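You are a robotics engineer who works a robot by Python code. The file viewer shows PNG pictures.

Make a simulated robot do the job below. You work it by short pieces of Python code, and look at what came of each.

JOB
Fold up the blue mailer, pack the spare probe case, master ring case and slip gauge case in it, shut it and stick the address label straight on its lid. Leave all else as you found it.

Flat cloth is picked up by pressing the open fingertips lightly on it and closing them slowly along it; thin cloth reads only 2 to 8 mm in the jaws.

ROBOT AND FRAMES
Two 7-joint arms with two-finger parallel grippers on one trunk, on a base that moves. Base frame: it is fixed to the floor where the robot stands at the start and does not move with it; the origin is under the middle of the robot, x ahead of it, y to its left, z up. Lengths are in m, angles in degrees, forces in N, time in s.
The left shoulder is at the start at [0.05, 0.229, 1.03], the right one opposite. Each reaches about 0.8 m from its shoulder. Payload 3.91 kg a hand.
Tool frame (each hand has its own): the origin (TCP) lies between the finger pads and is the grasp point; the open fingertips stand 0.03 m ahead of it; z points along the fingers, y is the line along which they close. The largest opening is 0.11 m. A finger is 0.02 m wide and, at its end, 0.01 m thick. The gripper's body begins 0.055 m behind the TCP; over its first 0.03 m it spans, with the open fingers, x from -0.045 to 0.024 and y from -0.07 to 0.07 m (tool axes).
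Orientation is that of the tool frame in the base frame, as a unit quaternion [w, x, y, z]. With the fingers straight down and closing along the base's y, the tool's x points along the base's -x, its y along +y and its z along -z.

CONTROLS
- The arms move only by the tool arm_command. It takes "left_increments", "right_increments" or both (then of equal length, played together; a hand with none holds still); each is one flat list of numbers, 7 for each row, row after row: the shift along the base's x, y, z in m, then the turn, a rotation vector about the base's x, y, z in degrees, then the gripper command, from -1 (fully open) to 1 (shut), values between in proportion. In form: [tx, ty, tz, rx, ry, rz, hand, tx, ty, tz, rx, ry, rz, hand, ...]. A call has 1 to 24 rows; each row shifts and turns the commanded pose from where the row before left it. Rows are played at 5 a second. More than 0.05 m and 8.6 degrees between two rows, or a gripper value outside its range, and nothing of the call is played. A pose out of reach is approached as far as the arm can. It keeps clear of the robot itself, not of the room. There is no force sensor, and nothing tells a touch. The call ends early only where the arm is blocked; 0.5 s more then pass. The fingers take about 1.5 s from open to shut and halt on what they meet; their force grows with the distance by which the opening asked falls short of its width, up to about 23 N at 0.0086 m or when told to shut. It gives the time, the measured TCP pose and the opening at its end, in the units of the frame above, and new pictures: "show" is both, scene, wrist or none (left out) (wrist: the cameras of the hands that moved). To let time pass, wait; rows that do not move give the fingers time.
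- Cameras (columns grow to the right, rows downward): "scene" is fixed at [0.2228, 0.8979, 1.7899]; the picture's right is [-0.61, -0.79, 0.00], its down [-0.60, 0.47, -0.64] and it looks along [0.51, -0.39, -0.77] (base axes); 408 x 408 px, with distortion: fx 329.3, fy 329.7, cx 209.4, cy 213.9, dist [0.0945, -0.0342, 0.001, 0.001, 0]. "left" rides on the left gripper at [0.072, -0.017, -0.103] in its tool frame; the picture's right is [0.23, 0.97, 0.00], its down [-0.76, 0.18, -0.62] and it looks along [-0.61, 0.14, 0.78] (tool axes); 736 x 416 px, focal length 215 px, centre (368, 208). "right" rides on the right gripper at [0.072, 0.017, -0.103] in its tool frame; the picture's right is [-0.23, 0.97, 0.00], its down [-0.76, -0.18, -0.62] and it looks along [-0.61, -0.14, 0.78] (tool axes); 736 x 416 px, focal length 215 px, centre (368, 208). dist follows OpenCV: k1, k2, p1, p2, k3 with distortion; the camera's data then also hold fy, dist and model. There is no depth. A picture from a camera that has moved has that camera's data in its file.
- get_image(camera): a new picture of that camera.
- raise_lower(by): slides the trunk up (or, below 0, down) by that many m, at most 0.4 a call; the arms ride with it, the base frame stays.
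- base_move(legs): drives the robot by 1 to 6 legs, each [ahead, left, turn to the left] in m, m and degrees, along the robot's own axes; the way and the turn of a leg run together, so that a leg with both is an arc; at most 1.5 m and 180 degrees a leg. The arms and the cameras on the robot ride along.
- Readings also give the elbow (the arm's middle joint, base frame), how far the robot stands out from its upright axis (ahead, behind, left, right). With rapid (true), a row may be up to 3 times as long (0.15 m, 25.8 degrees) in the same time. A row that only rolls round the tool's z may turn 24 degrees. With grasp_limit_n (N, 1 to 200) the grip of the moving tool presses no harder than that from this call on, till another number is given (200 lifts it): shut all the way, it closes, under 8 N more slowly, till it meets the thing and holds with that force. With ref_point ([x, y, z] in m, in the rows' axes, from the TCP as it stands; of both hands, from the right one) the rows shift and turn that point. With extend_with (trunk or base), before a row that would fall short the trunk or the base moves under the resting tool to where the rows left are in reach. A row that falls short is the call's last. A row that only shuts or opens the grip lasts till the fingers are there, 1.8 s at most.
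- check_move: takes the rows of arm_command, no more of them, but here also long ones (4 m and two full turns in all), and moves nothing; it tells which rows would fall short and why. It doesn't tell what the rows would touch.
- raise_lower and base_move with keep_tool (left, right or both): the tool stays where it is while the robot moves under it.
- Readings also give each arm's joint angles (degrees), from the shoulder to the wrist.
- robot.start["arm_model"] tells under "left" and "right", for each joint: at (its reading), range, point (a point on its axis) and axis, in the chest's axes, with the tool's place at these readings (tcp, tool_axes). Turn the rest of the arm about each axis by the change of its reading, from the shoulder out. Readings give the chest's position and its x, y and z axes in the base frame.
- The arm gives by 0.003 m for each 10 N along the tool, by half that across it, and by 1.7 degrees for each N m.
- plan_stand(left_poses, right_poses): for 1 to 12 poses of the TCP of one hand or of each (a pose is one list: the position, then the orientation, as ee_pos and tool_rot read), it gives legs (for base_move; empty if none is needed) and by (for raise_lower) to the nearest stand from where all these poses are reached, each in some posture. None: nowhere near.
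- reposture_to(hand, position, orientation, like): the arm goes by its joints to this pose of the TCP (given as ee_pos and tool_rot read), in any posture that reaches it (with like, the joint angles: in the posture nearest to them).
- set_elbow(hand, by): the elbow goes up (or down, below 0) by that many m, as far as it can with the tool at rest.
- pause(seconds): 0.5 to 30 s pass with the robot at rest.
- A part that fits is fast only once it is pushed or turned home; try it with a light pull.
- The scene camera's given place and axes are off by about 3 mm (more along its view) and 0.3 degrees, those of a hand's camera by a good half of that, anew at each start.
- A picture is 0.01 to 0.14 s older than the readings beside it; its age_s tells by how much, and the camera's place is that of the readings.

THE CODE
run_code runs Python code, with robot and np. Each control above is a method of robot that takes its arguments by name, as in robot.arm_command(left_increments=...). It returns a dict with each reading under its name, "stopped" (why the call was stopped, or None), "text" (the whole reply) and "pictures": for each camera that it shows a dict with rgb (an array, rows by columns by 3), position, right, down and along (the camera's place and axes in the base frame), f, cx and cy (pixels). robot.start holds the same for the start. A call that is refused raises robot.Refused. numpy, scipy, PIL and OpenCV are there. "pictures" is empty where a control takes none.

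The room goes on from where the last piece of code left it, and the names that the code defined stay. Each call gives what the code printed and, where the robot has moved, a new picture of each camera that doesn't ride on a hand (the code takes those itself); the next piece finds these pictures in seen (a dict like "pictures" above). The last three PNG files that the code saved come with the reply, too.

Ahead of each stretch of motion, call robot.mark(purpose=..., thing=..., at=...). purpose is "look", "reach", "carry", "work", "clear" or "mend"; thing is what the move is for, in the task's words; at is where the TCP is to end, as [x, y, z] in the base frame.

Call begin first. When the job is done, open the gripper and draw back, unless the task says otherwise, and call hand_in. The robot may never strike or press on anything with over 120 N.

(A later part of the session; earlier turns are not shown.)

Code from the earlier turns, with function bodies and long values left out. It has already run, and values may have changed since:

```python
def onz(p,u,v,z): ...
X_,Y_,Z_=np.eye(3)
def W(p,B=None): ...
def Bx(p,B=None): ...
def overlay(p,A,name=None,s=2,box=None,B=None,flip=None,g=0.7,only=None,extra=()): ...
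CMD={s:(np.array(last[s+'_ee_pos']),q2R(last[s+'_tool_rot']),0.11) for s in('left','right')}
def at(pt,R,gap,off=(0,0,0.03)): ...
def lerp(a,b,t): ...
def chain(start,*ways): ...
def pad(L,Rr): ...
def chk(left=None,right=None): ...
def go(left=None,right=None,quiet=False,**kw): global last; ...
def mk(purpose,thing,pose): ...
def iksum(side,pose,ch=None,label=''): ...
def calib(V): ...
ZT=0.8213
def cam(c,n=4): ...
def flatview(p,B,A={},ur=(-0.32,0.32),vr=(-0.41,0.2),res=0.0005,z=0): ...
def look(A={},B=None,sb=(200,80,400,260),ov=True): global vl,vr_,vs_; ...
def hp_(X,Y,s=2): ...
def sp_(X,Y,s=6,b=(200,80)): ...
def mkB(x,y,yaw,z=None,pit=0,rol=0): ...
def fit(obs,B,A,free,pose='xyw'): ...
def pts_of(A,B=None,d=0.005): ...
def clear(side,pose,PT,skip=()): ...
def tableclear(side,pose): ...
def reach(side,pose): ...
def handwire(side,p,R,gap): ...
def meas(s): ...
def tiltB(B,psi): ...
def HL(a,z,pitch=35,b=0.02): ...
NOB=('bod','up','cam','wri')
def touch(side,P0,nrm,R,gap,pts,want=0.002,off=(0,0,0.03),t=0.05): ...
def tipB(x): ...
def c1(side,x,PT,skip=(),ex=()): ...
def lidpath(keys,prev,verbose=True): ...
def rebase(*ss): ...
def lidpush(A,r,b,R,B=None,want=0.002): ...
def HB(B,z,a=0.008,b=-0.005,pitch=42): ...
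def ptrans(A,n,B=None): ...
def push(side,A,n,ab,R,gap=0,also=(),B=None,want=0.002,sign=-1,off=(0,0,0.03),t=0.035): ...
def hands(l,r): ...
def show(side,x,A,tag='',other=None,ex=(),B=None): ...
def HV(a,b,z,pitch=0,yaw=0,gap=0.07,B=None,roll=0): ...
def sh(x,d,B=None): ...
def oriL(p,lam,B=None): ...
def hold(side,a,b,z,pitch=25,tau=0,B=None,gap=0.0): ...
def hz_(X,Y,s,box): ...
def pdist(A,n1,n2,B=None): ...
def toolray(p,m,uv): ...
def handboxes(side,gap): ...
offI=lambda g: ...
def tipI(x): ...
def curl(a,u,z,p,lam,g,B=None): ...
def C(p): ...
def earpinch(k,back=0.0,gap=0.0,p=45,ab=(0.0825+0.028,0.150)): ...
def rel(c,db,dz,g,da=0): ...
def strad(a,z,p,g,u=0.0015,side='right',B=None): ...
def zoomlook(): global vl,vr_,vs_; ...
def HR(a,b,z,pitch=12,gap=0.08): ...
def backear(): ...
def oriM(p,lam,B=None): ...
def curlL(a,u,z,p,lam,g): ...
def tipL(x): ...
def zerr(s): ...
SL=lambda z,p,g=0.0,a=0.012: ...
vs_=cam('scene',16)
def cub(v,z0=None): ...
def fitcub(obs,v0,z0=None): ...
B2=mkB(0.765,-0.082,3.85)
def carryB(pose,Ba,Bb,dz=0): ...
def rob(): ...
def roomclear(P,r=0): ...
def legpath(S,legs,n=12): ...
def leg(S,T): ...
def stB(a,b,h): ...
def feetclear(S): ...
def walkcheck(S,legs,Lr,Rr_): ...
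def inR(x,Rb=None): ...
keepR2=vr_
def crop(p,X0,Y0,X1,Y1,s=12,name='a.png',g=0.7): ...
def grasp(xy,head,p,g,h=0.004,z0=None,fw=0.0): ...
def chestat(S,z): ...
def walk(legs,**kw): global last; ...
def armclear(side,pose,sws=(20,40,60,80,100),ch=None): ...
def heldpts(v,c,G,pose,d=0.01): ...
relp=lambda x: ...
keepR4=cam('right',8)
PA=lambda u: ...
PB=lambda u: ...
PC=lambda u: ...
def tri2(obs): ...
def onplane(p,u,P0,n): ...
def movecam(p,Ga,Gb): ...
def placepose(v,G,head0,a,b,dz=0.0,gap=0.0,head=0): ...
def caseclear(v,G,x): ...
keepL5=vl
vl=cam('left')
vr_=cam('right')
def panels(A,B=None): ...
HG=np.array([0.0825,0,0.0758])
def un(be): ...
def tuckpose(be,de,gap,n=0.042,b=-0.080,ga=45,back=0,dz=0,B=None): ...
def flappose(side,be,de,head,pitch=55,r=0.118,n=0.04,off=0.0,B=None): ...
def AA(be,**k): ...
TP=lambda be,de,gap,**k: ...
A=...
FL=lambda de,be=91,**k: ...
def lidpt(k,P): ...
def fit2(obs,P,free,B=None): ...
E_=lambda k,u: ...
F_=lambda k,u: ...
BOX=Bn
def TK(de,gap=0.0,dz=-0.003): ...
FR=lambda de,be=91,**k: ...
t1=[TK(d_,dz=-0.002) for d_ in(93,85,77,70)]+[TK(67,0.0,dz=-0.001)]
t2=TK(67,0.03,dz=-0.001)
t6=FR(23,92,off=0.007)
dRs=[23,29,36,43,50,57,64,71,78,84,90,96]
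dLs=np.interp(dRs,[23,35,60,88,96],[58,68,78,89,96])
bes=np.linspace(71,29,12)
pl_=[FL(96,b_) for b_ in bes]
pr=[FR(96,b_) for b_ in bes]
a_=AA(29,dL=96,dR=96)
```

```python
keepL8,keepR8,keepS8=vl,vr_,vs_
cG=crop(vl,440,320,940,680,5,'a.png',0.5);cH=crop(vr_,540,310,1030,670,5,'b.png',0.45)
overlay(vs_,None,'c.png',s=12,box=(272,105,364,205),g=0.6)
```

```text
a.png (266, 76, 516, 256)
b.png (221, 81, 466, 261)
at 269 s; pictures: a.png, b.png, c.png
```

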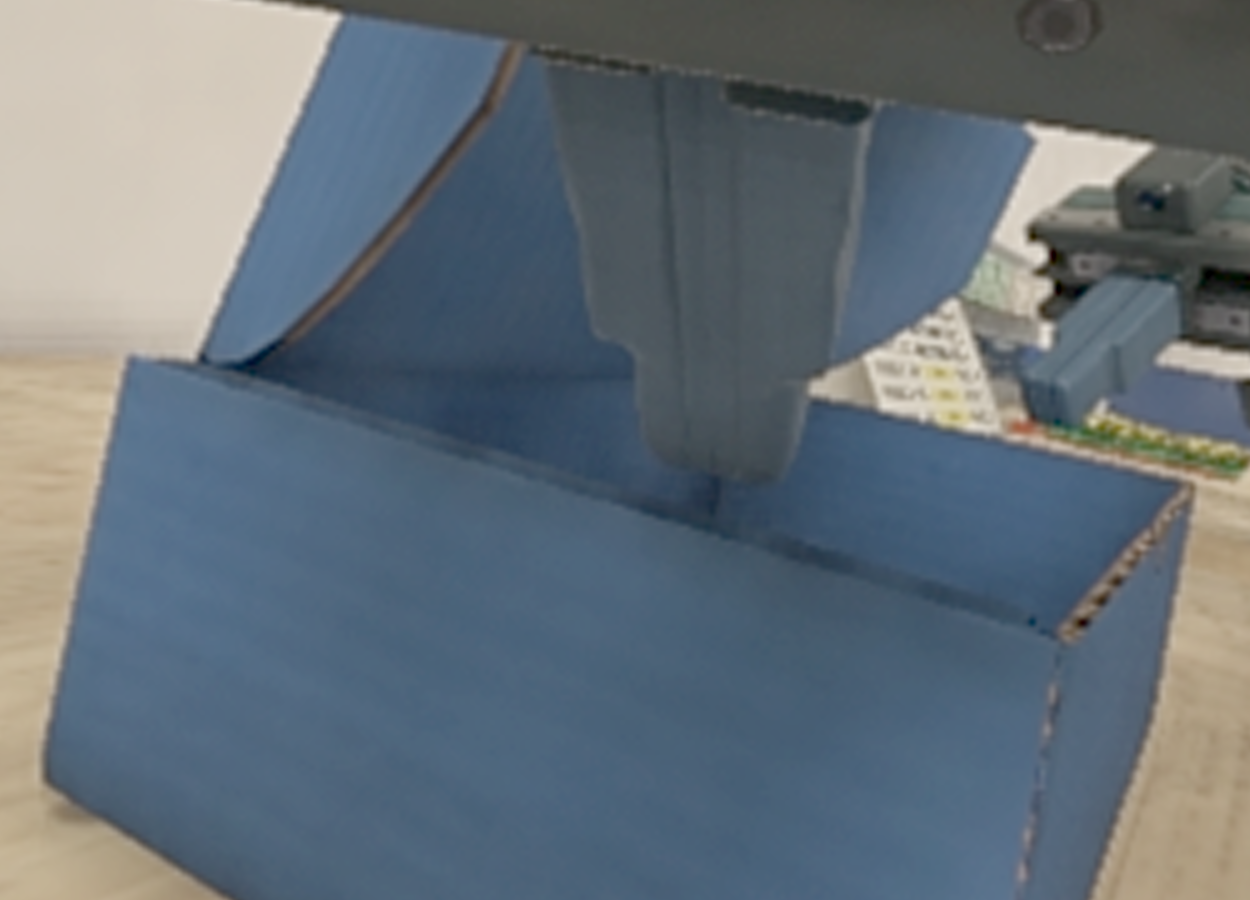

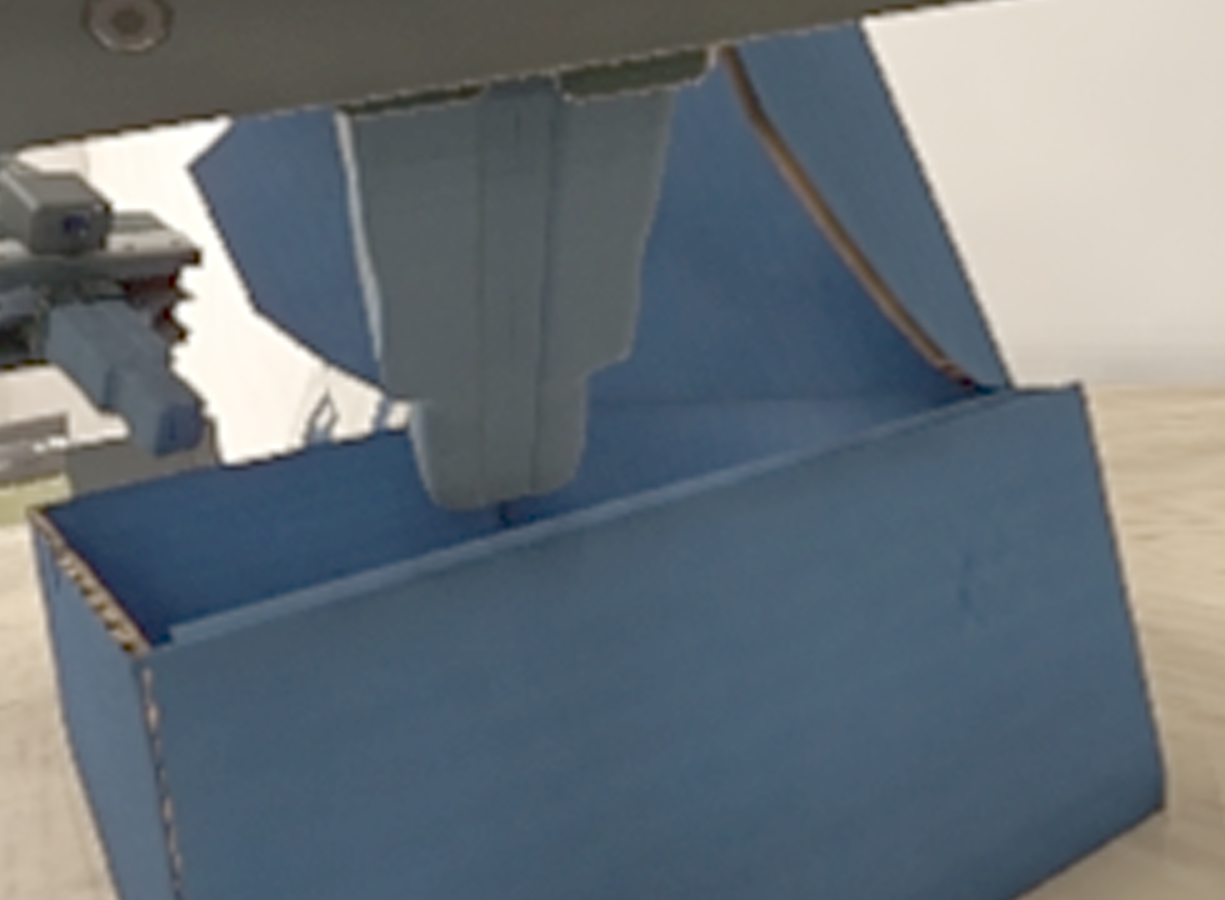

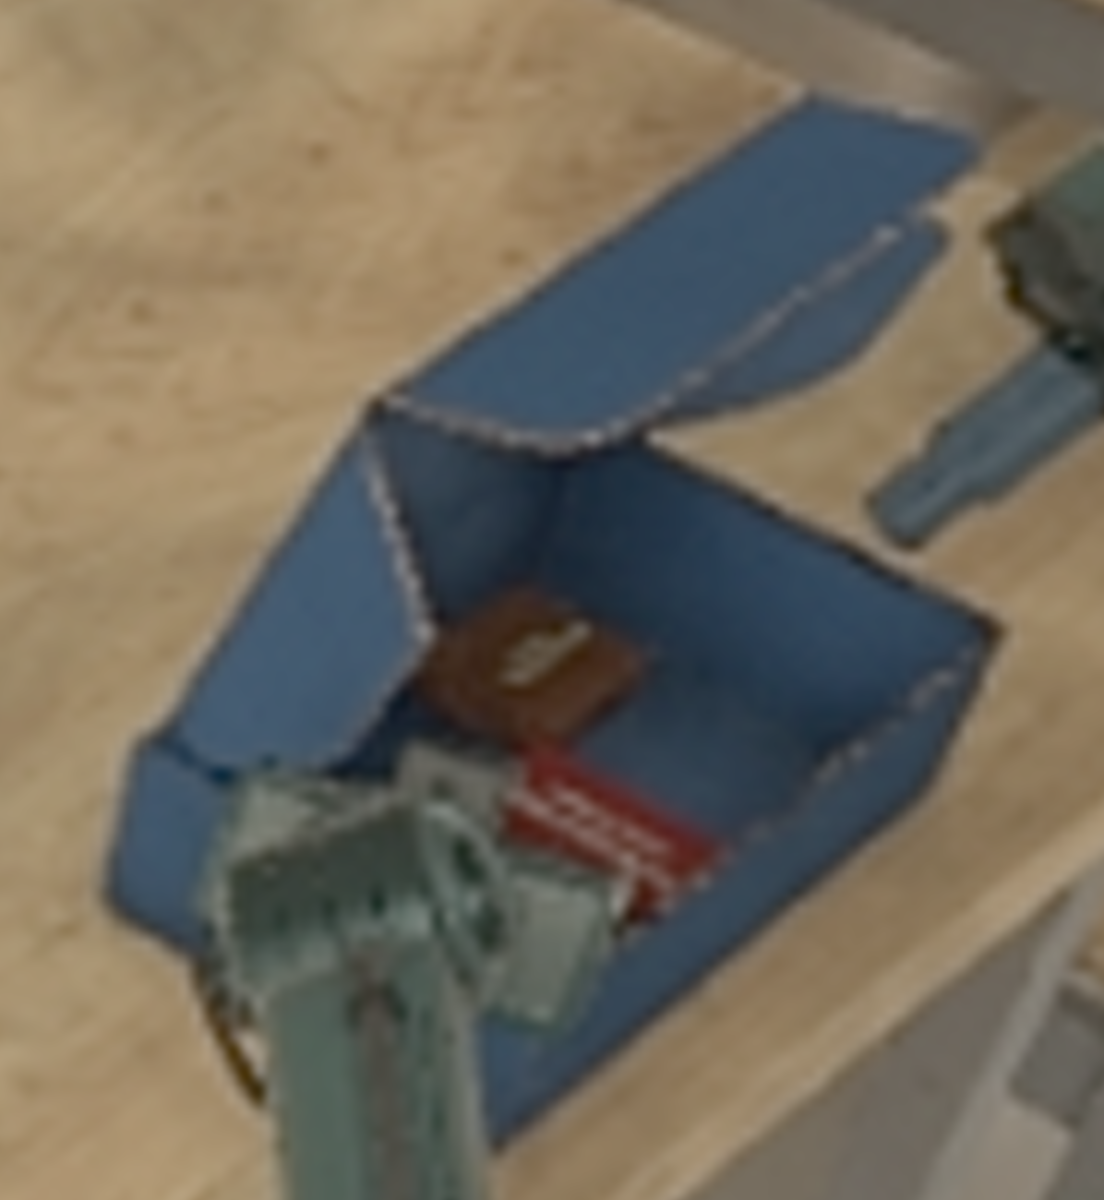

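```python
cI=crop(keepR2,630,400,730,500,20,'a.png',0.5);cJ=crop(keepR4,170,520,290,620,18,'b.png',0.5);cK=crop(keepL5,1070,430,1250,560,12,'c.png',0.5)
```

```text
a.png (371, 166, 421, 216)
b.png (591, 106, 651, 156)
c.png (111, 136, 201, 201)
at 269 s; pictures: a.png, b.png, c.png
```

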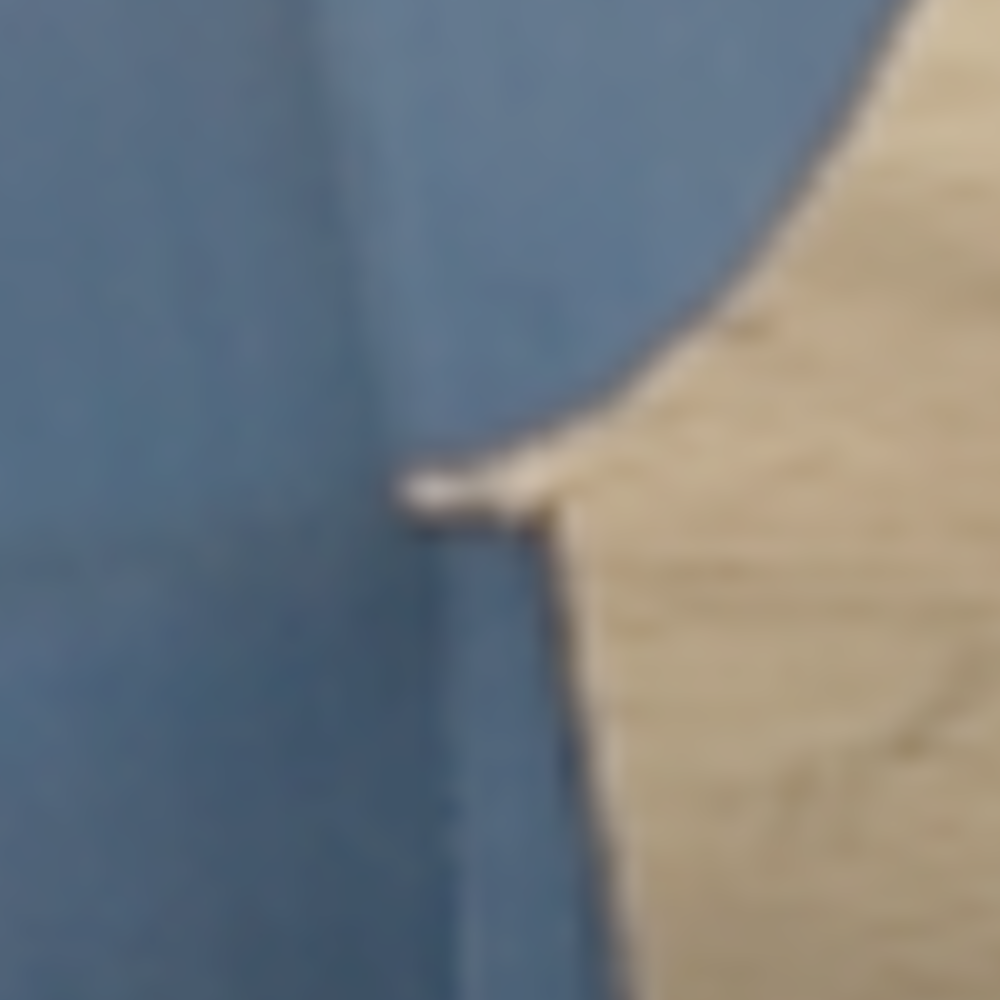

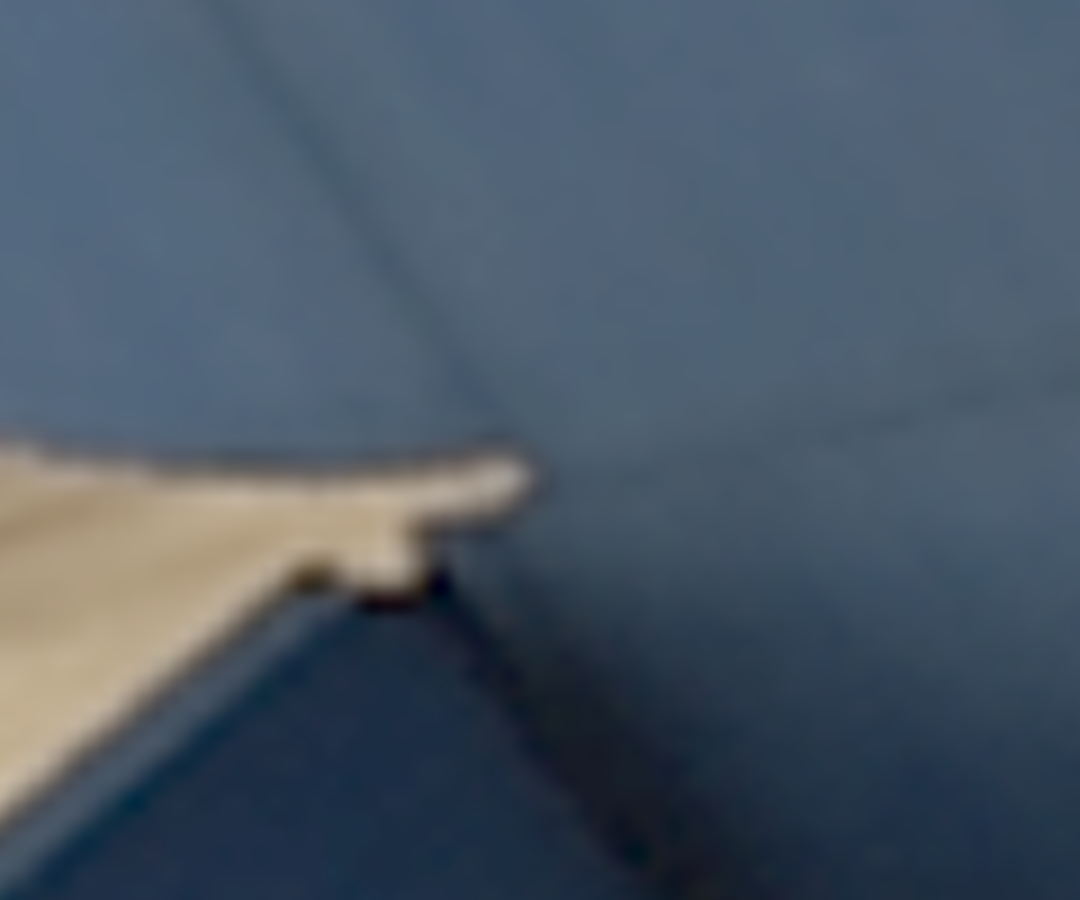

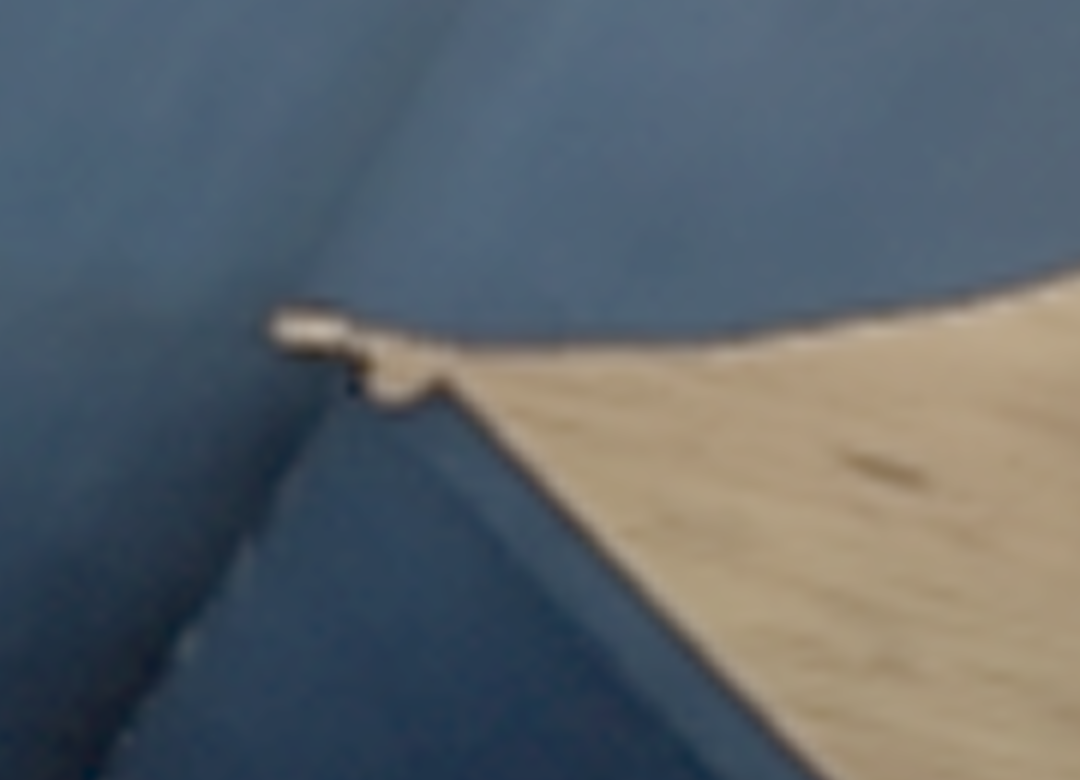

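```python
G_=lambda k,u:(vl,k,hz_(*u,5,cG));H_=lambda k,u:(vr_,k,hz_(*u,5,cH));S_=lambda k,u:(vs_,k,np.array(sp_(*u,12,(272,105))))
ob=[G_('BLT',(130,355)),G_('FLT',(1062,642)),G_('FRT',(1195,485)),G_('BLB',(45,780)),G_(('R',129,65),(1035,140)),G_(('R',71,65),(965,292)),G_(('L',71,65),(488,112)),G_([('lid',0,116),('lid',158,116)],(342,15)),
H_('BRT',(1082,383)),H_('FRT',(147,655)),H_('FLT',(28,512)),H_('BRB',(1165,808)),H_(('L',129,65),(190,166)),H_(('L',71,65),(254,305)),H_(('R',71,65),(755,122)),H_([('lid',0,-116),('lid',158,-116)],(860,18)),
S_(('L',129,65),(428,632)),S_(('R',129,65),(950,235)),S_(('lid',158,114),(375,400)),S_(('lid',158,-114),(810,90)),S_([('t',68,-90),('t',68,90)],(790,305))]
Bn,Q=fit2(ob,{'be':73,'dL':62,'dR':62,'t':66},['x','y','w','be','dL','dR','t'])
Bo=mkB(*W([-0.0027,0.002,0],B2)[:2],4.1);u0,n0=un(93.5)
def lidco(p,u): X=Bx(onplane(p,u,W(HG+0.0015*n0,Bo),Bo['R']@n0),Bo)-HG;return (np.array([X@u0,abs(X[1])-0.1148])*1000).round(1).tolist()
print([lidco(keepR4,hz_(*u,18,cJ)) for u in[(520,452),(430,465),(330,475),(160,470),(0,445)]])
print([lidco(*PB(u)) for u in[(650,527),(600,527),(560,515),(520,495),(450,450),(375,388),(288,222),(473,122)]])
print([lidco(*PC(u)) for u in[(338,688),(290,693),(250,688),(200,675),(150,657),(80,622),(0,565)]])
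print('right wall top',[(Bx(onz(keepR2,*hz_(*u,20,cI),ZT+0.002+0.074),Bo)*1000).round(1).tolist() for u in[(440,560),(555,530),(462,990),(635,990)]],'crease',[lidco(keepR2,hz_(*u,20,cI)) for u in[(312,20),(390,450),(400,490)]])
print('left wall top',[(Bx(onz(keepR4,*hz_(*u,18,cJ),ZT+0.002+0.074),Bo)*1000).round(1).tolist() for u in[(300,575),(0,820),(350,605),(20,895)]],'crease',[lidco(keepR4,hz_(*u,18,cJ)) for u in[(205,10),(490,420),(535,470)]])
```

```text
{'x': 0.7594, 'y': -0.0824, 'w': 5.0872, 'be': 72.3914, 'dL': 70.0347, 'dR': 65.2407, 't': 57.3972} shift [-0.3  0.9  0. ] res [1.6, 0.5, 0.2, 1.4, 1.2, 1.4, 0.3, 0.9, 0.9, 1.3, 1.5, 2.4, 0.8, 1.4, 1.0, 1.6, 0.9, 1.0, 0.7, 1.0, 0.0]
[[2.7, -0.2], [3.1, 4.8], [3.9, 10.1], [6.9, 18.2], [11.0, 25.1]]
[[4.4, -1.2], [7.5, 15.2], [14.5, 26.3], [24.5, 36.0], [45.0, 50.8], [70.6, 63.9], [127.9, 64.4], [151.7, -0.2]]
[[3.8, 0.4], [6.0, 15.7], [11.7, 26.2], [21.4, 37.6], [32.6, 47.4], [51.2, 58.5], [76.8, 66.9]]
right wall top [[75.8, -117.9, 74.0], [78.0, -127.2, 74.0], [11.1, -118.5, 74.0], [7.6, -129.8, 74.0]] crease [[42.1, 0.0], [5.8, 0.3], [2.3, 0.6]]
left wall top [[79.2, 128.0, 74.0], [58.3, 128.1, 74.0], [74.2, 121.5, 74.0], [49.9, 120.4, 74.0]] crease [[38.0, 1.0], [5.4, 0.3], [1.1, -0.3]]
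at 269 s; pictures: none, as the robot has not moved
```

```python
BOX=Bn;A.update(lid=90-72.4,dL=70,dR=65,tuck=58)
def vgrip(side,be,de,g=0.046,ps=25,ch=25,r=0.12,off=0.0,offl=0.0,B=None):
    "rear finger's tip on the lid's outer face, front finger's tip on the dust flap's outer face"
    B=B or BOX;sg=1 if side=='left' else -1;u,nn=un(be);s=sg*Y_;p_,c_=np.radians(ps),np.radians(ch)
    z0=-np.cos(p_)*s+np.sin(p_)*nn;z=np.cos(c_)*z0-np.sin(c_)*u;w=np.sin(p_)*s+np.cos(p_)*nn;y=-sg*w
    R=B['R']@np.stack([np.cross(y,z),y,z],1)
    nf=-0.0015-offl+g*np.cos(p_);d_=np.radians(de)
    P=HG+r*u+nf*nn+(0.115+nf/np.tan(d_)+0.0015/np.sin(d_)+off)*s
    return at(W(P,B),R,g,(-0.009,-sg*g/2,0.03))
V0=vgrip('left',72.4,70,off=0.012,offl=0.007);print(np.round(BOX['R'].T@V0[1],2))
l0=CMD['left'];la=sh(l0,[0,0.045,0.008]);lb=(sh(V0,[-0.005,0.035,-0.012])[0],lerp(l0,V0,0.8)[1],0.046)
pl_=chain(l0,(la,0.025),(lb,0.03),(V0,0.015))
r0_=CMD['right'];ra=sh(r0_,[0,-0.045,0.008]);R0=FR(65,72.4,off=0.008);rb=sh(R0,[-0.008,-0.03,-0.015])
pr=chain(r0_,(ra,0.025),(rb,0.03),(R0,0.015))
(L_,R_),n=pad(pl_,pr)
for l,r in zip(L_,R_): show('left',l,A,'L',other=r);show('right',r,A,'   R',other=l)
ds=np.linspace(0,1,6)[1:]
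pl2=[vgrip('left',72.4-2*t,70+28*t,offl=0.006*(1-t)) for t in ds]+[vgrip('left',b_,98) for b_ in(67,64,61,58)]
pr2=[FR(65+33*t,72.4-2*t) for t in ds]+[FR(98,b_) for b_ in(67,64,61,58)]
pl3=[vgrip('left',b_,98) for b_ in np.linspace(54,30,7)];pr3=[FR(98,b_) for b_ in np.linspace(54,30,7)]
for b_,l,r in((58,pl2[-1],pr2[-1]),(42,pl3[3],pr3[3]),(30,pl3[-1],pr3[-1])):
    a_=AA(b_,dL=98,dR=98);show('left',l,a_,'L%d'%b_,other=r,ex=('dL','lid'));print(clear('left',l,pts_of(a_,BOX,0.003),NOB)[:3]);iksum('left',l)
chk(pl_+pl2+pl3,pr+[pr[-1]]*(len(pl_)-len(pr))+pr2+pr3)
```

```text
[[ 0.44  0.86 -0.24]
 [ 0.38 -0.42 -0.82]
 [-0.81  0.27 -0.52]]
L [-0.034  0.141  0.093] g0.000 | fing oL:tip- 20 | body dL:bodb 54 | rch 0.36 tbl 0.083 hand 0.266
   R [-0.034 -0.143  0.093] g0.000 | fing oR:tip+ 22 | body dR:bodb 51 | rch 0.39 tbl 0.083 hand 0.266
L [-0.034  0.163  0.097] g0.000 | fing dL:tip+ 41 | body dL:bodb 75 | rch 0.36 tbl 0.087 hand 0.311
   R [-0.034 -0.165  0.097] g0.000 | fing dR:tip- 40 | body dR:bodb 73 | rch 0.39 tbl 0.087 hand 0.311
L [-0.022  0.164  0.109] g0.008 | fing dL:tip+ 28 | body dL:bodb 75 | rch 0.39 tbl 0.095 hand 0.316
   R [-0.018 -0.169  0.117] g0.000 | fing dR:tip- 27 | body dR:bodb 75 | rch 0.41 tbl 0.107 hand 0.316
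L [-0.01   0.164  0.121] g0.015 | fing dL:tip+ 24 | body dL:bodb 78 | rch 0.41 tbl 0.103 hand 0.323
   R [-0.002 -0.173  0.136] g0.000 | fing dR:tip+ 26 | body dR:bodb 83 | rch 0.43 tbl 0.126 hand 0.323
L [0.001 0.165 0.132] g0.023 | fing dL:tip- 25 | body dL:bodb 83 | rch 0.43 tbl 0.112 hand 0.331
   R [ 0.014 -0.177  0.156] g0.000 | fing dR:tip+ 31 | body dR:bodb 96 | rch 0.46 tbl 0.146 hand 0.331
L [0.013 0.166 0.144] g0.031 | fing dL:tip- 26 | body dL:bodb 91 | rch 0.46 tbl 0.121 hand 0.320
   R [ 0.017 -0.167  0.161] g0.000 | fing dR:tip+ 24 | body dR:bodb 90 | rch 0.45 tbl 0.151 hand 0.320
L [0.025 0.167 0.156] g0.038 | fing dL:tip- 31 | body dL:bodb 100 | rch 0.48 tbl 0.131 hand 0.310
   R [ 0.02  -0.157  0.166] g0.000 | fing dR:tip+ 16 | body dR:body 85 | rch 0.45 tbl 0.156 hand 0.310
L [0.037 0.169 0.167] g0.046 | fing dL:tip- 39 | body lid:bodb 105 | rch 0.50 tbl 0.142 hand 0.299
   R [ 0.022 -0.147  0.171] g0.000 | fing dR:tip+ 9 | body dR:body 79 | rch 0.45 tbl 0.161 hand 0.299
L [0.037 0.157 0.171] g0.046 | fing dL:tip- 31 | body lid:bodb 95 | rch 0.51 tbl 0.145 hand 0.287
   R [ 0.022 -0.147  0.171] g0.000 | fing dR:tip+ 9 | body dR:body 79 | rch 0.45 tbl 0.161 hand 0.287
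L [0.038 0.146 0.175] g0.046 | fing dL:tip+ 20 | body lid:bodb 86 | rch 0.51 tbl 0.149 hand 0.274
   R [ 0.022 -0.147  0.171] g0.000 | fing dR:tip+ 9 | body dR:body 79 | rch 0.45 tbl 0.161 hand 0.274
L [0.038 0.134 0.179] g0.046 | fing lid:tip+ 11 | body lid:bodb 78 | rch 0.52 tbl 0.153 hand 0.262
   R [ 0.022 -0.147  0.171] g0.000 | fing dR:tip+ 9 | body dR:body 79 | rch 0.45 tbl 0.161 hand 0.262
L58 [0.008 0.105 0.161] g0.046 | fing tuck:tip+ 29 | body lid:bodb 51 | rch 0.46 tbl 0.141 hand 0.203
[(np.float64(1.6), 'lid', 'tip+'), (np.float64(2.5), 'dL', 'tip-'), (np.float64(28.6), 'tuck', 'tip+')]
 | q6+1 sw 10..130(13) best 50 [44, 39, -33, 91, -76, 83, 84] | q6-1 sw 10..110(11) best 50 [44, 39, -33, 91, 104, -83, -96] 
L42 [-0.012  0.105  0.137] g0.046 | fing tuck:tip+ 29 | body lid:bodb 51 | rch 0.41 tbl 0.112 hand 0.203
[(np.float64(1.6), 'lid', 'tip+'), (np.float64(2.5), 'dL', 'tip-'), (np.float64(28.6), 'tuck', 'tip+')]
 | q6+1 sw 0..140(15) best 50 [31, 42, -27, 104, -85, 74, 76] | q6-1 sw 0..110(12) best 50 [31, 42, -27, 104, 95, -74, -104] 
L30 [-0.023  0.105  0.116] g0.046 | fing sL:tip- 14 | body lid:bodb 51 | rch 0.38 tbl 0.089 hand 0.203
[(np.float64(1.6), 'lid', 'tip+'), (np.float64(2.5), 'dL', 'tip-'), (np.float64(13.5), 'sL', 'tip-')]
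 | q6+1 sw 0..140(15) best 50 [21, 43, -23, 111, -91, 66, 66] | q6-1 sw 0..140(14) best 50 [21, 43, -23, 111, 89, -66, -114] 
every row is in reach
at 269 s; pictures: scene
```

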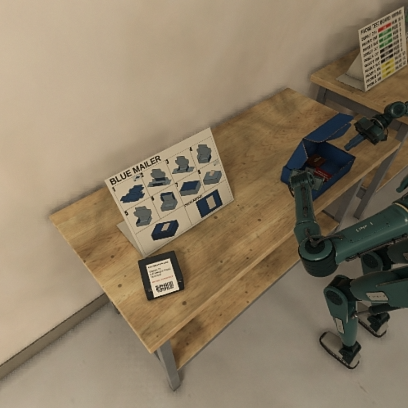

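```python
mk('mend','blue mailer dust flaps',pl2[-1])
go(pl_+pl2,pr+[pr[-1]]*(len(pl_)-len(pr))+pr2,grasp_limit_n=200)
A.update(lid=32,dL=98,dR=98)
look(A,BOX)
```

```text
left [0.7593 0.0462 1.0023] err mm [ 0.2 -1.1  0.9] deg [ 0.1 -0.1 -0.1] gap 0.0469 q [53.6, 46.5, -50.0, 90.9, 114.4, -73.3, -98.9] elb [0.5021, 0.3425, 1.0595]
right [ 0.756  -0.2256  0.9871] err mm [ 0.9 -1.1  0.2] deg [ 0.3 -0.1 -0.1] gap 0.0 q [55.8, 58.0, -63.1, 108.1, 105.4, -45.6, -41.3] elb [0.4985, -0.5856, 1.0882]
t 273.7 chest [0.2801, -0.1112, 1.1818] stopped None
at 274 s; pictures: scene, a.png, b.png, c.png
```

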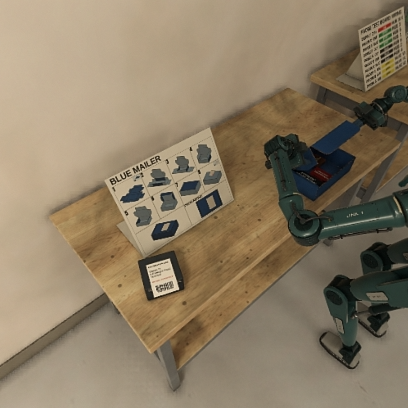

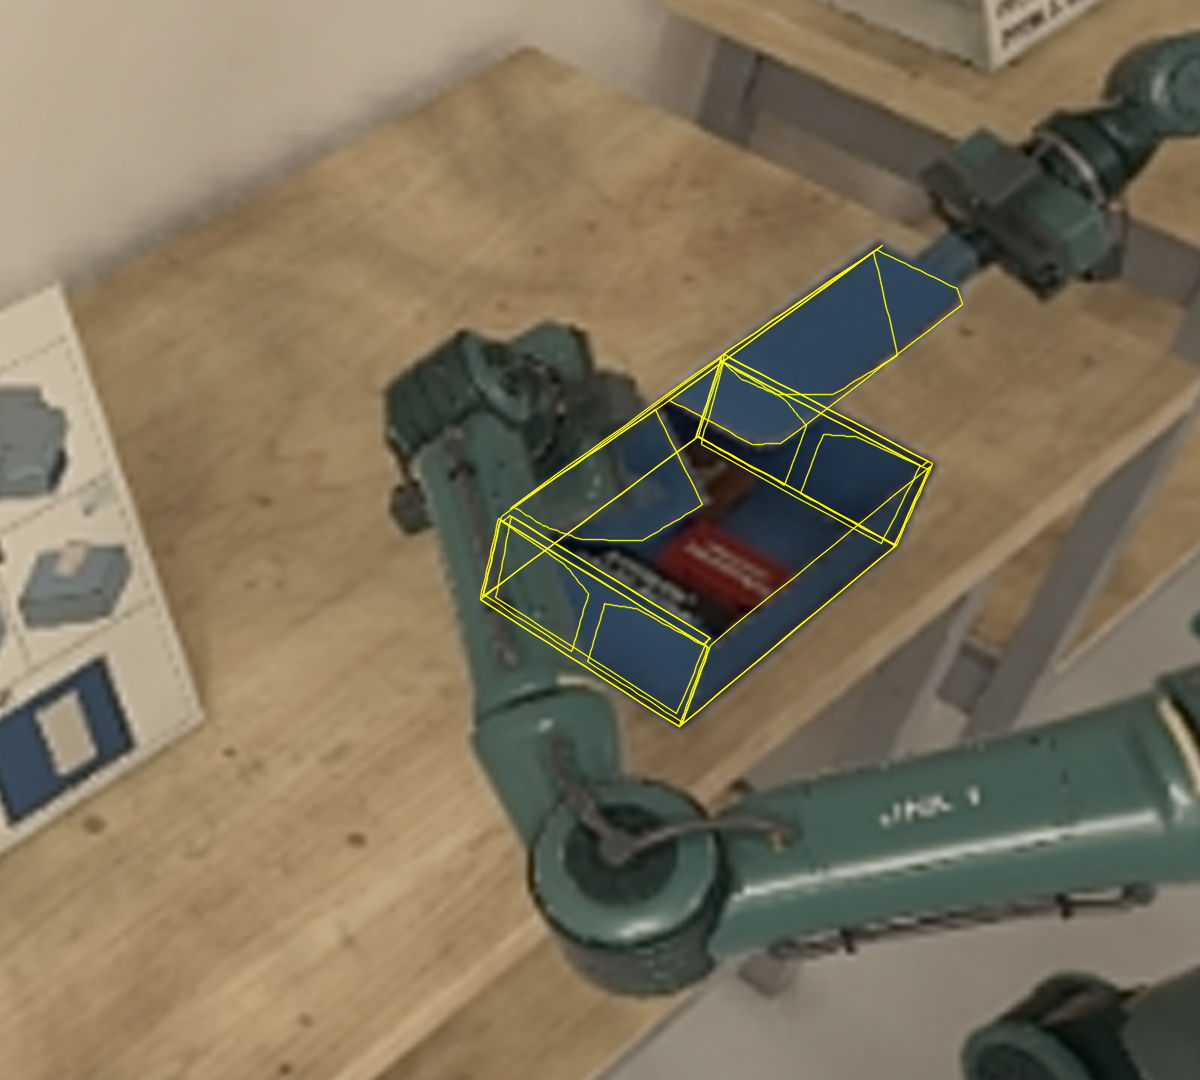

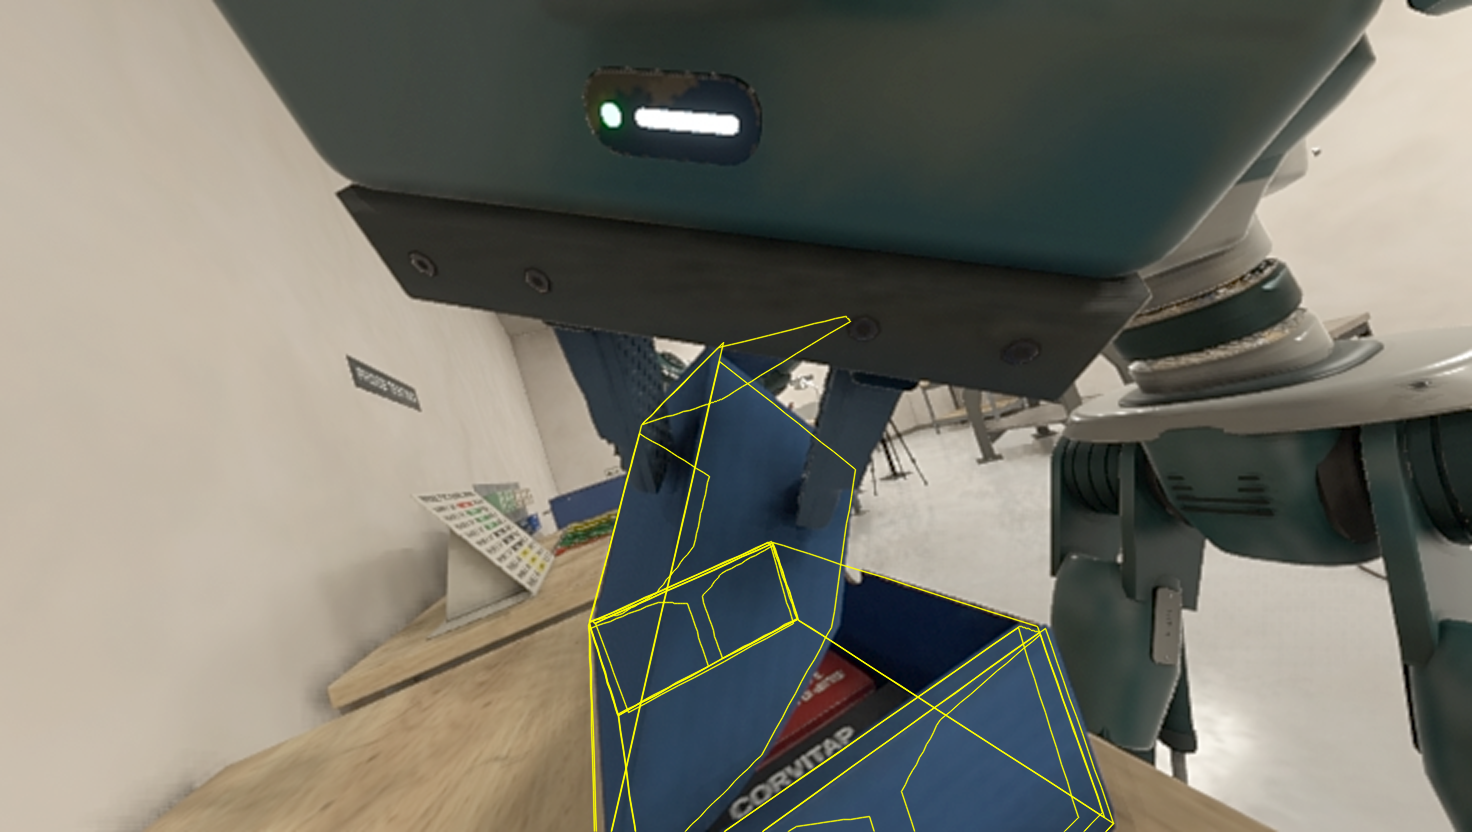

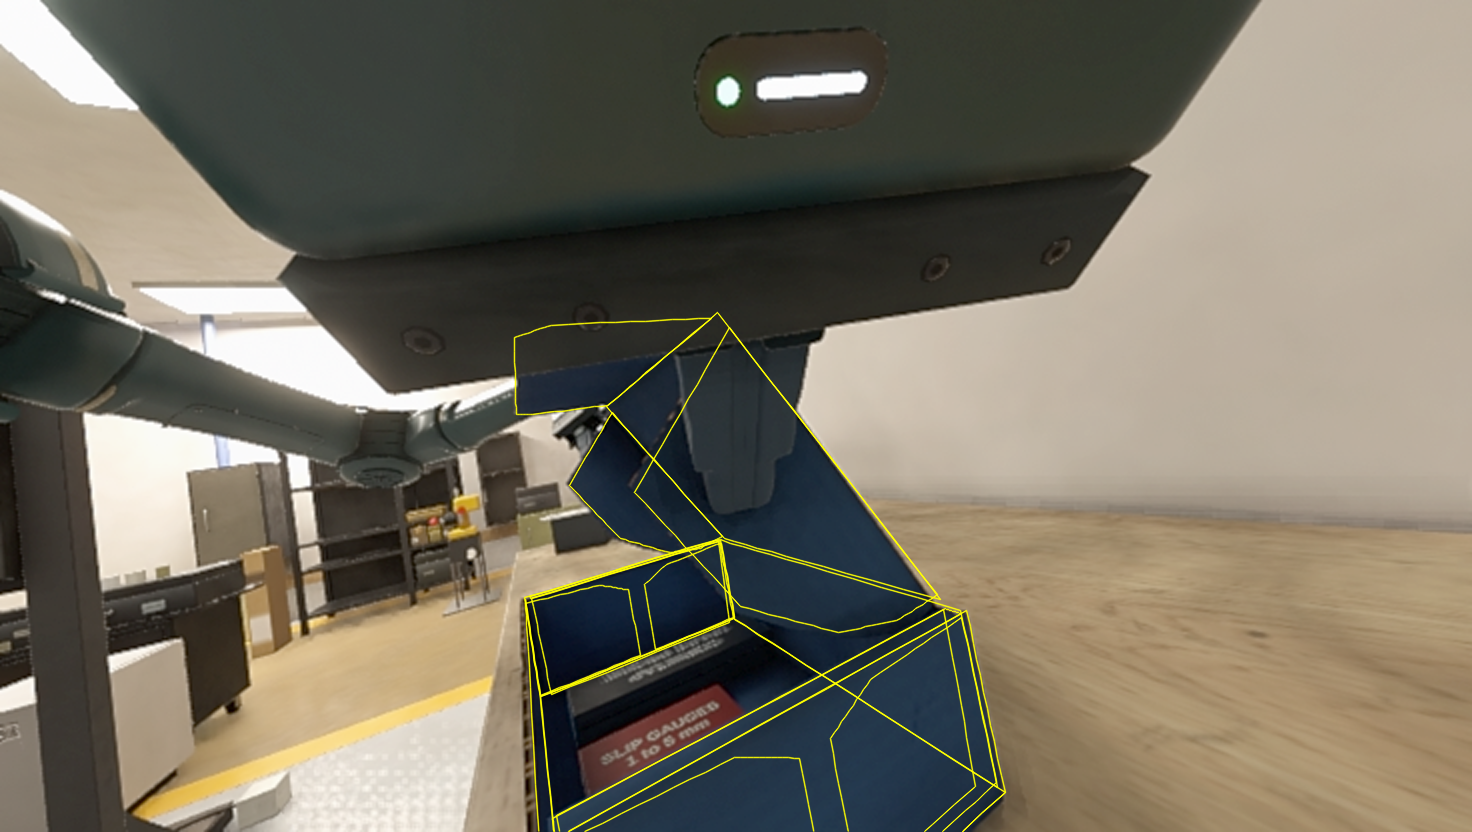

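```python
bs=(55,52,49)
go([vgrip('left',b_,98) for b_ in bs],[FR(98,b_) for b_ in bs])
A.update(lid=41)
look(A,BOX)
crop(vr_,500,380,1030,760,4,'c.png',0.45)
```

```text
left [0.7459 0.045  0.9908] err mm [ 1.8 -1.   1.8] deg [ 0.2 -0.  -0.1] gap 0.0466 q [48.6, 50.3, -48.6, 98.7, 110.3, -66.1, -103.2] elb [0.4802, 0.3545, 1.0549]
right [ 0.7439 -0.2266  0.97  ] err mm [-0.3 -1.1 -0.6] deg [ 0.2 -0.2 -0.2] gap 0.0 q [53.1, 59.3, -63.7, 110.0, 104.2, -43.1, -42.0] elb [0.492, -0.5882, 1.0827]
t 274.6 chest [0.2803, -0.1112, 1.1818] stopped None
c.png (221, 36, 486, 226)
at 275 s; pictures: scene, a.png, b.png, c.png
```

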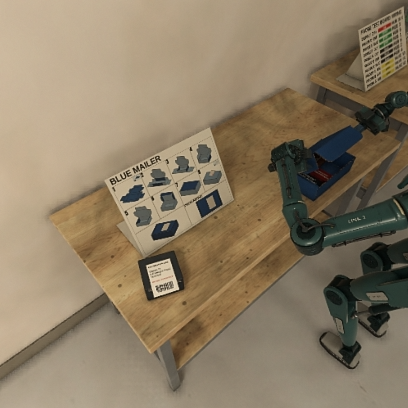

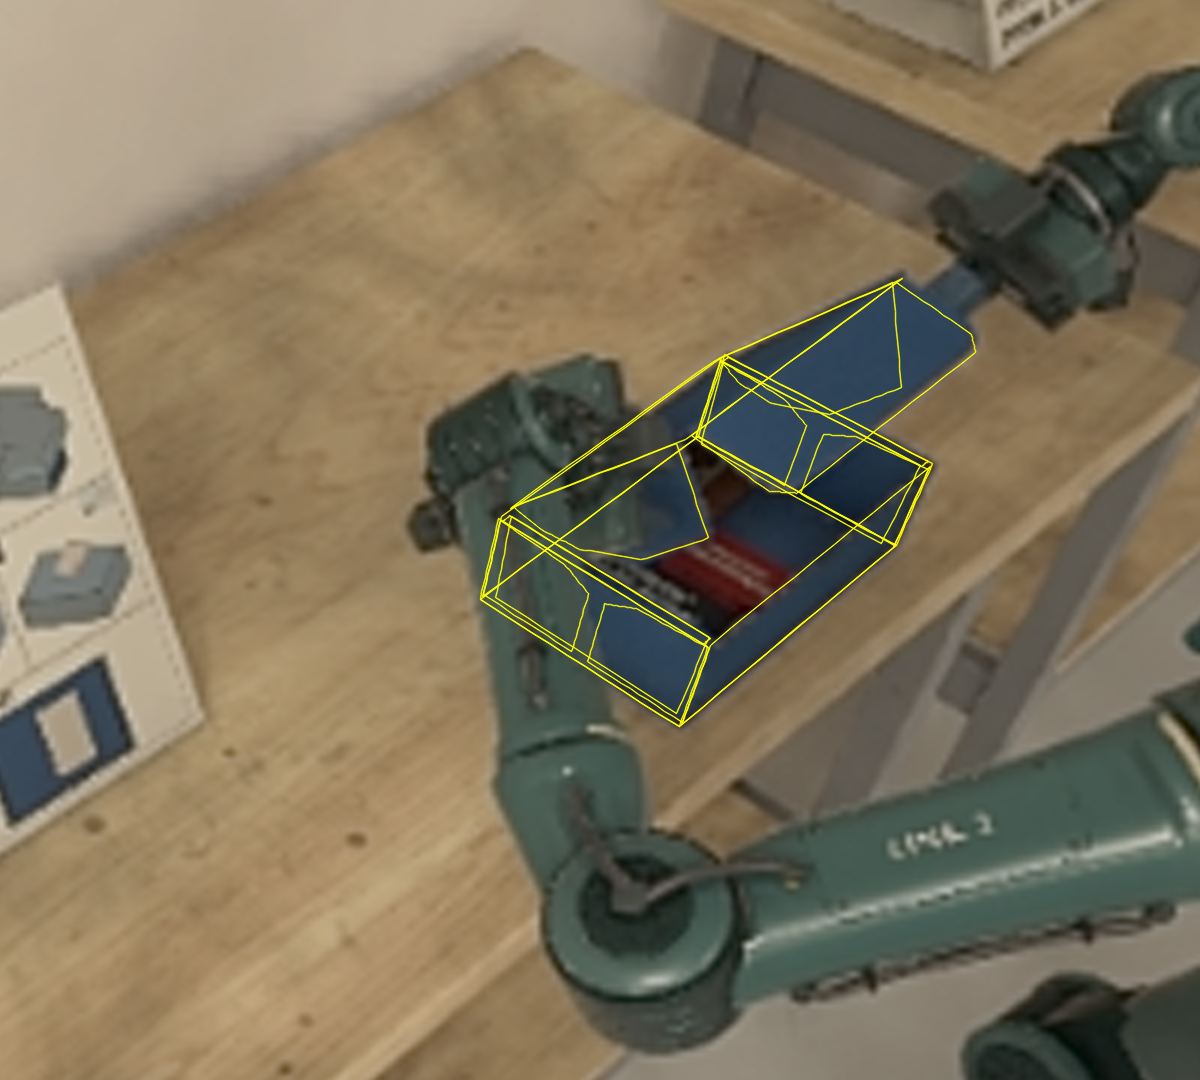

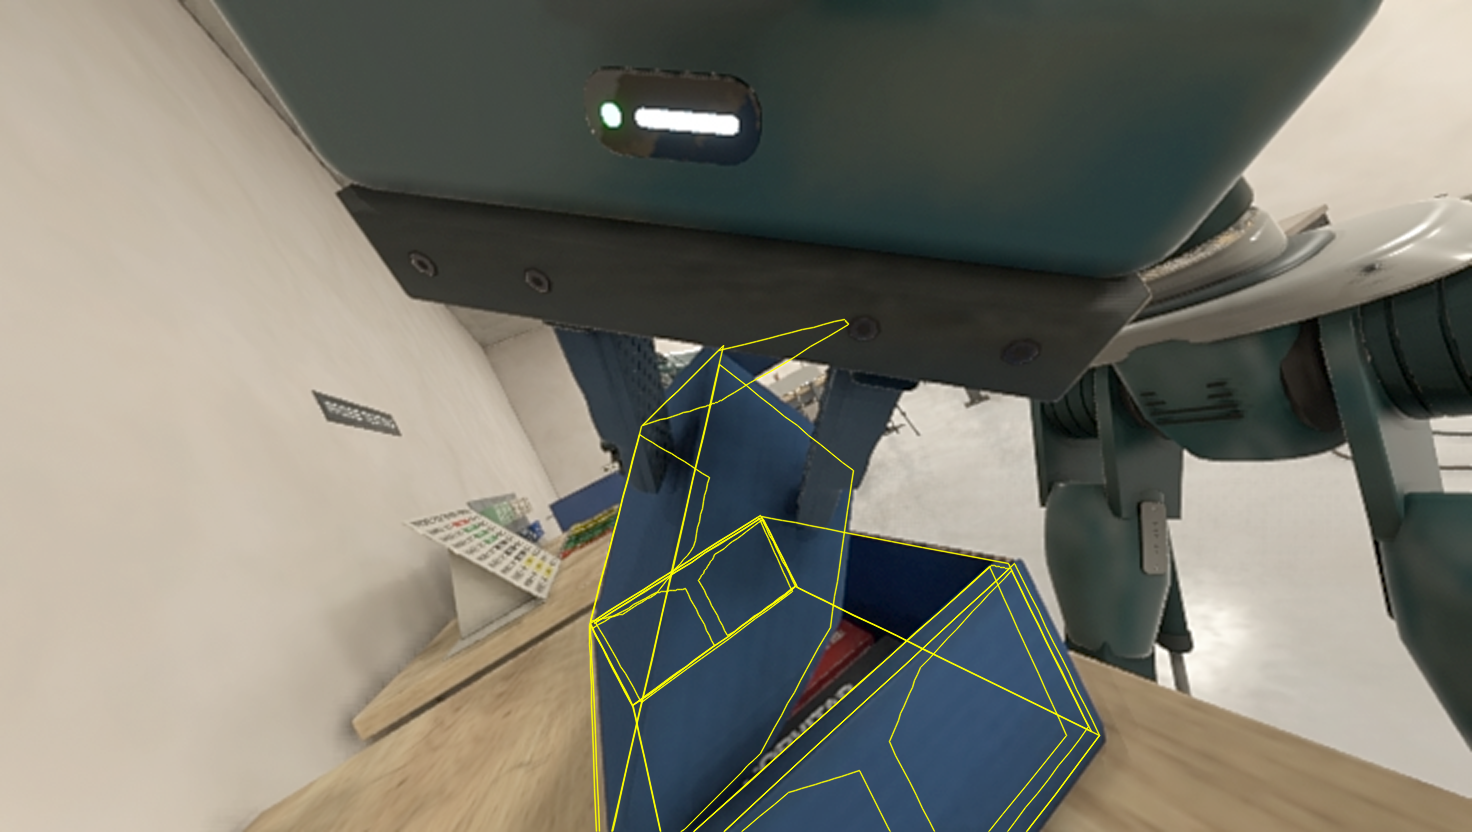

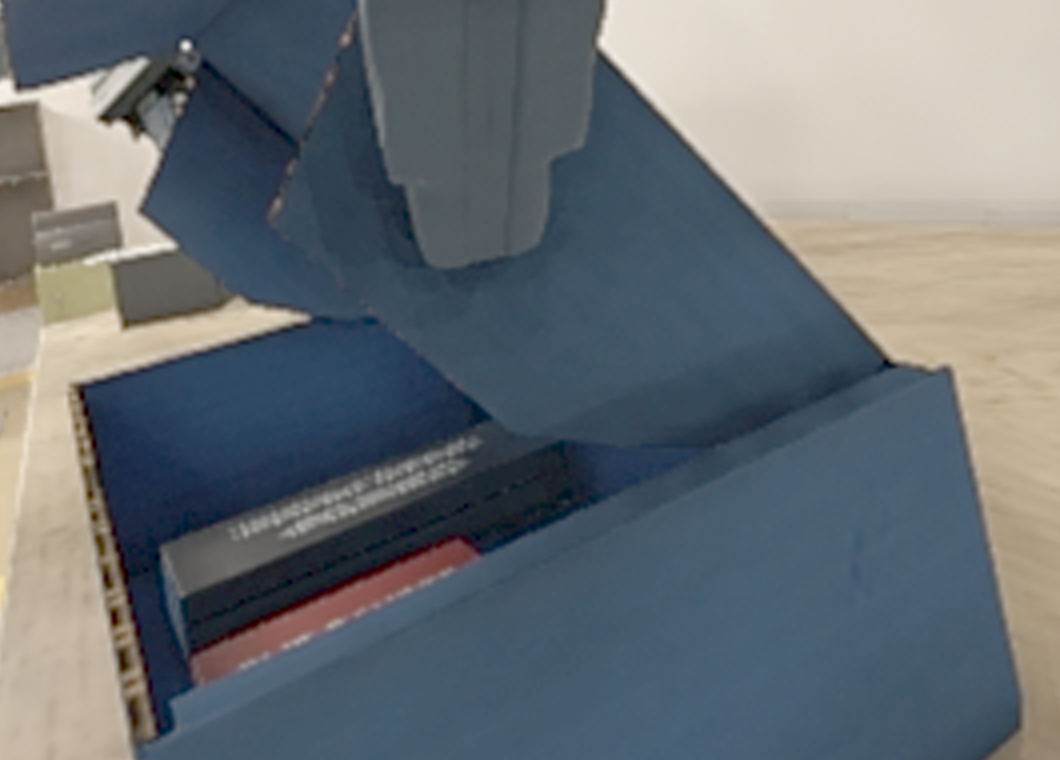

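```python
bs=np.linspace(45,30,5)
mk('work','blue mailer lid',vgrip('left',30,97))
go([vgrip('left',b_,97) for b_ in bs],[FR(97,b_) for b_ in bs])
A.update(lid=60,dL=97,dR=97)
look(A,BOX)
```

```text
left [0.7211 0.044  0.9575] err mm [ 1.5 -0.5  1.5] deg [-0.4 -0.2 -0. ] gap 0.0466 q [36.3, 56.6, -46.3, 110.5, 101.3, -48.7, -115.5] elb [0.433, 0.375, 1.0417]
right [ 0.7308 -0.2274  0.931 ] err mm [ 0.5  0.1 -0.7] deg [ 0.2 -0.1 -0.3] gap 0.0 q [47.7, 59.5, -64.8, 109.7, 103.2, -39.2, -46.0] elb [0.4791, -0.5889, 1.0712]
t 276.1 chest [0.2802, -0.1113, 1.1818] stopped None
at 276 s; pictures: scene, a.png, b.png, c.png
```

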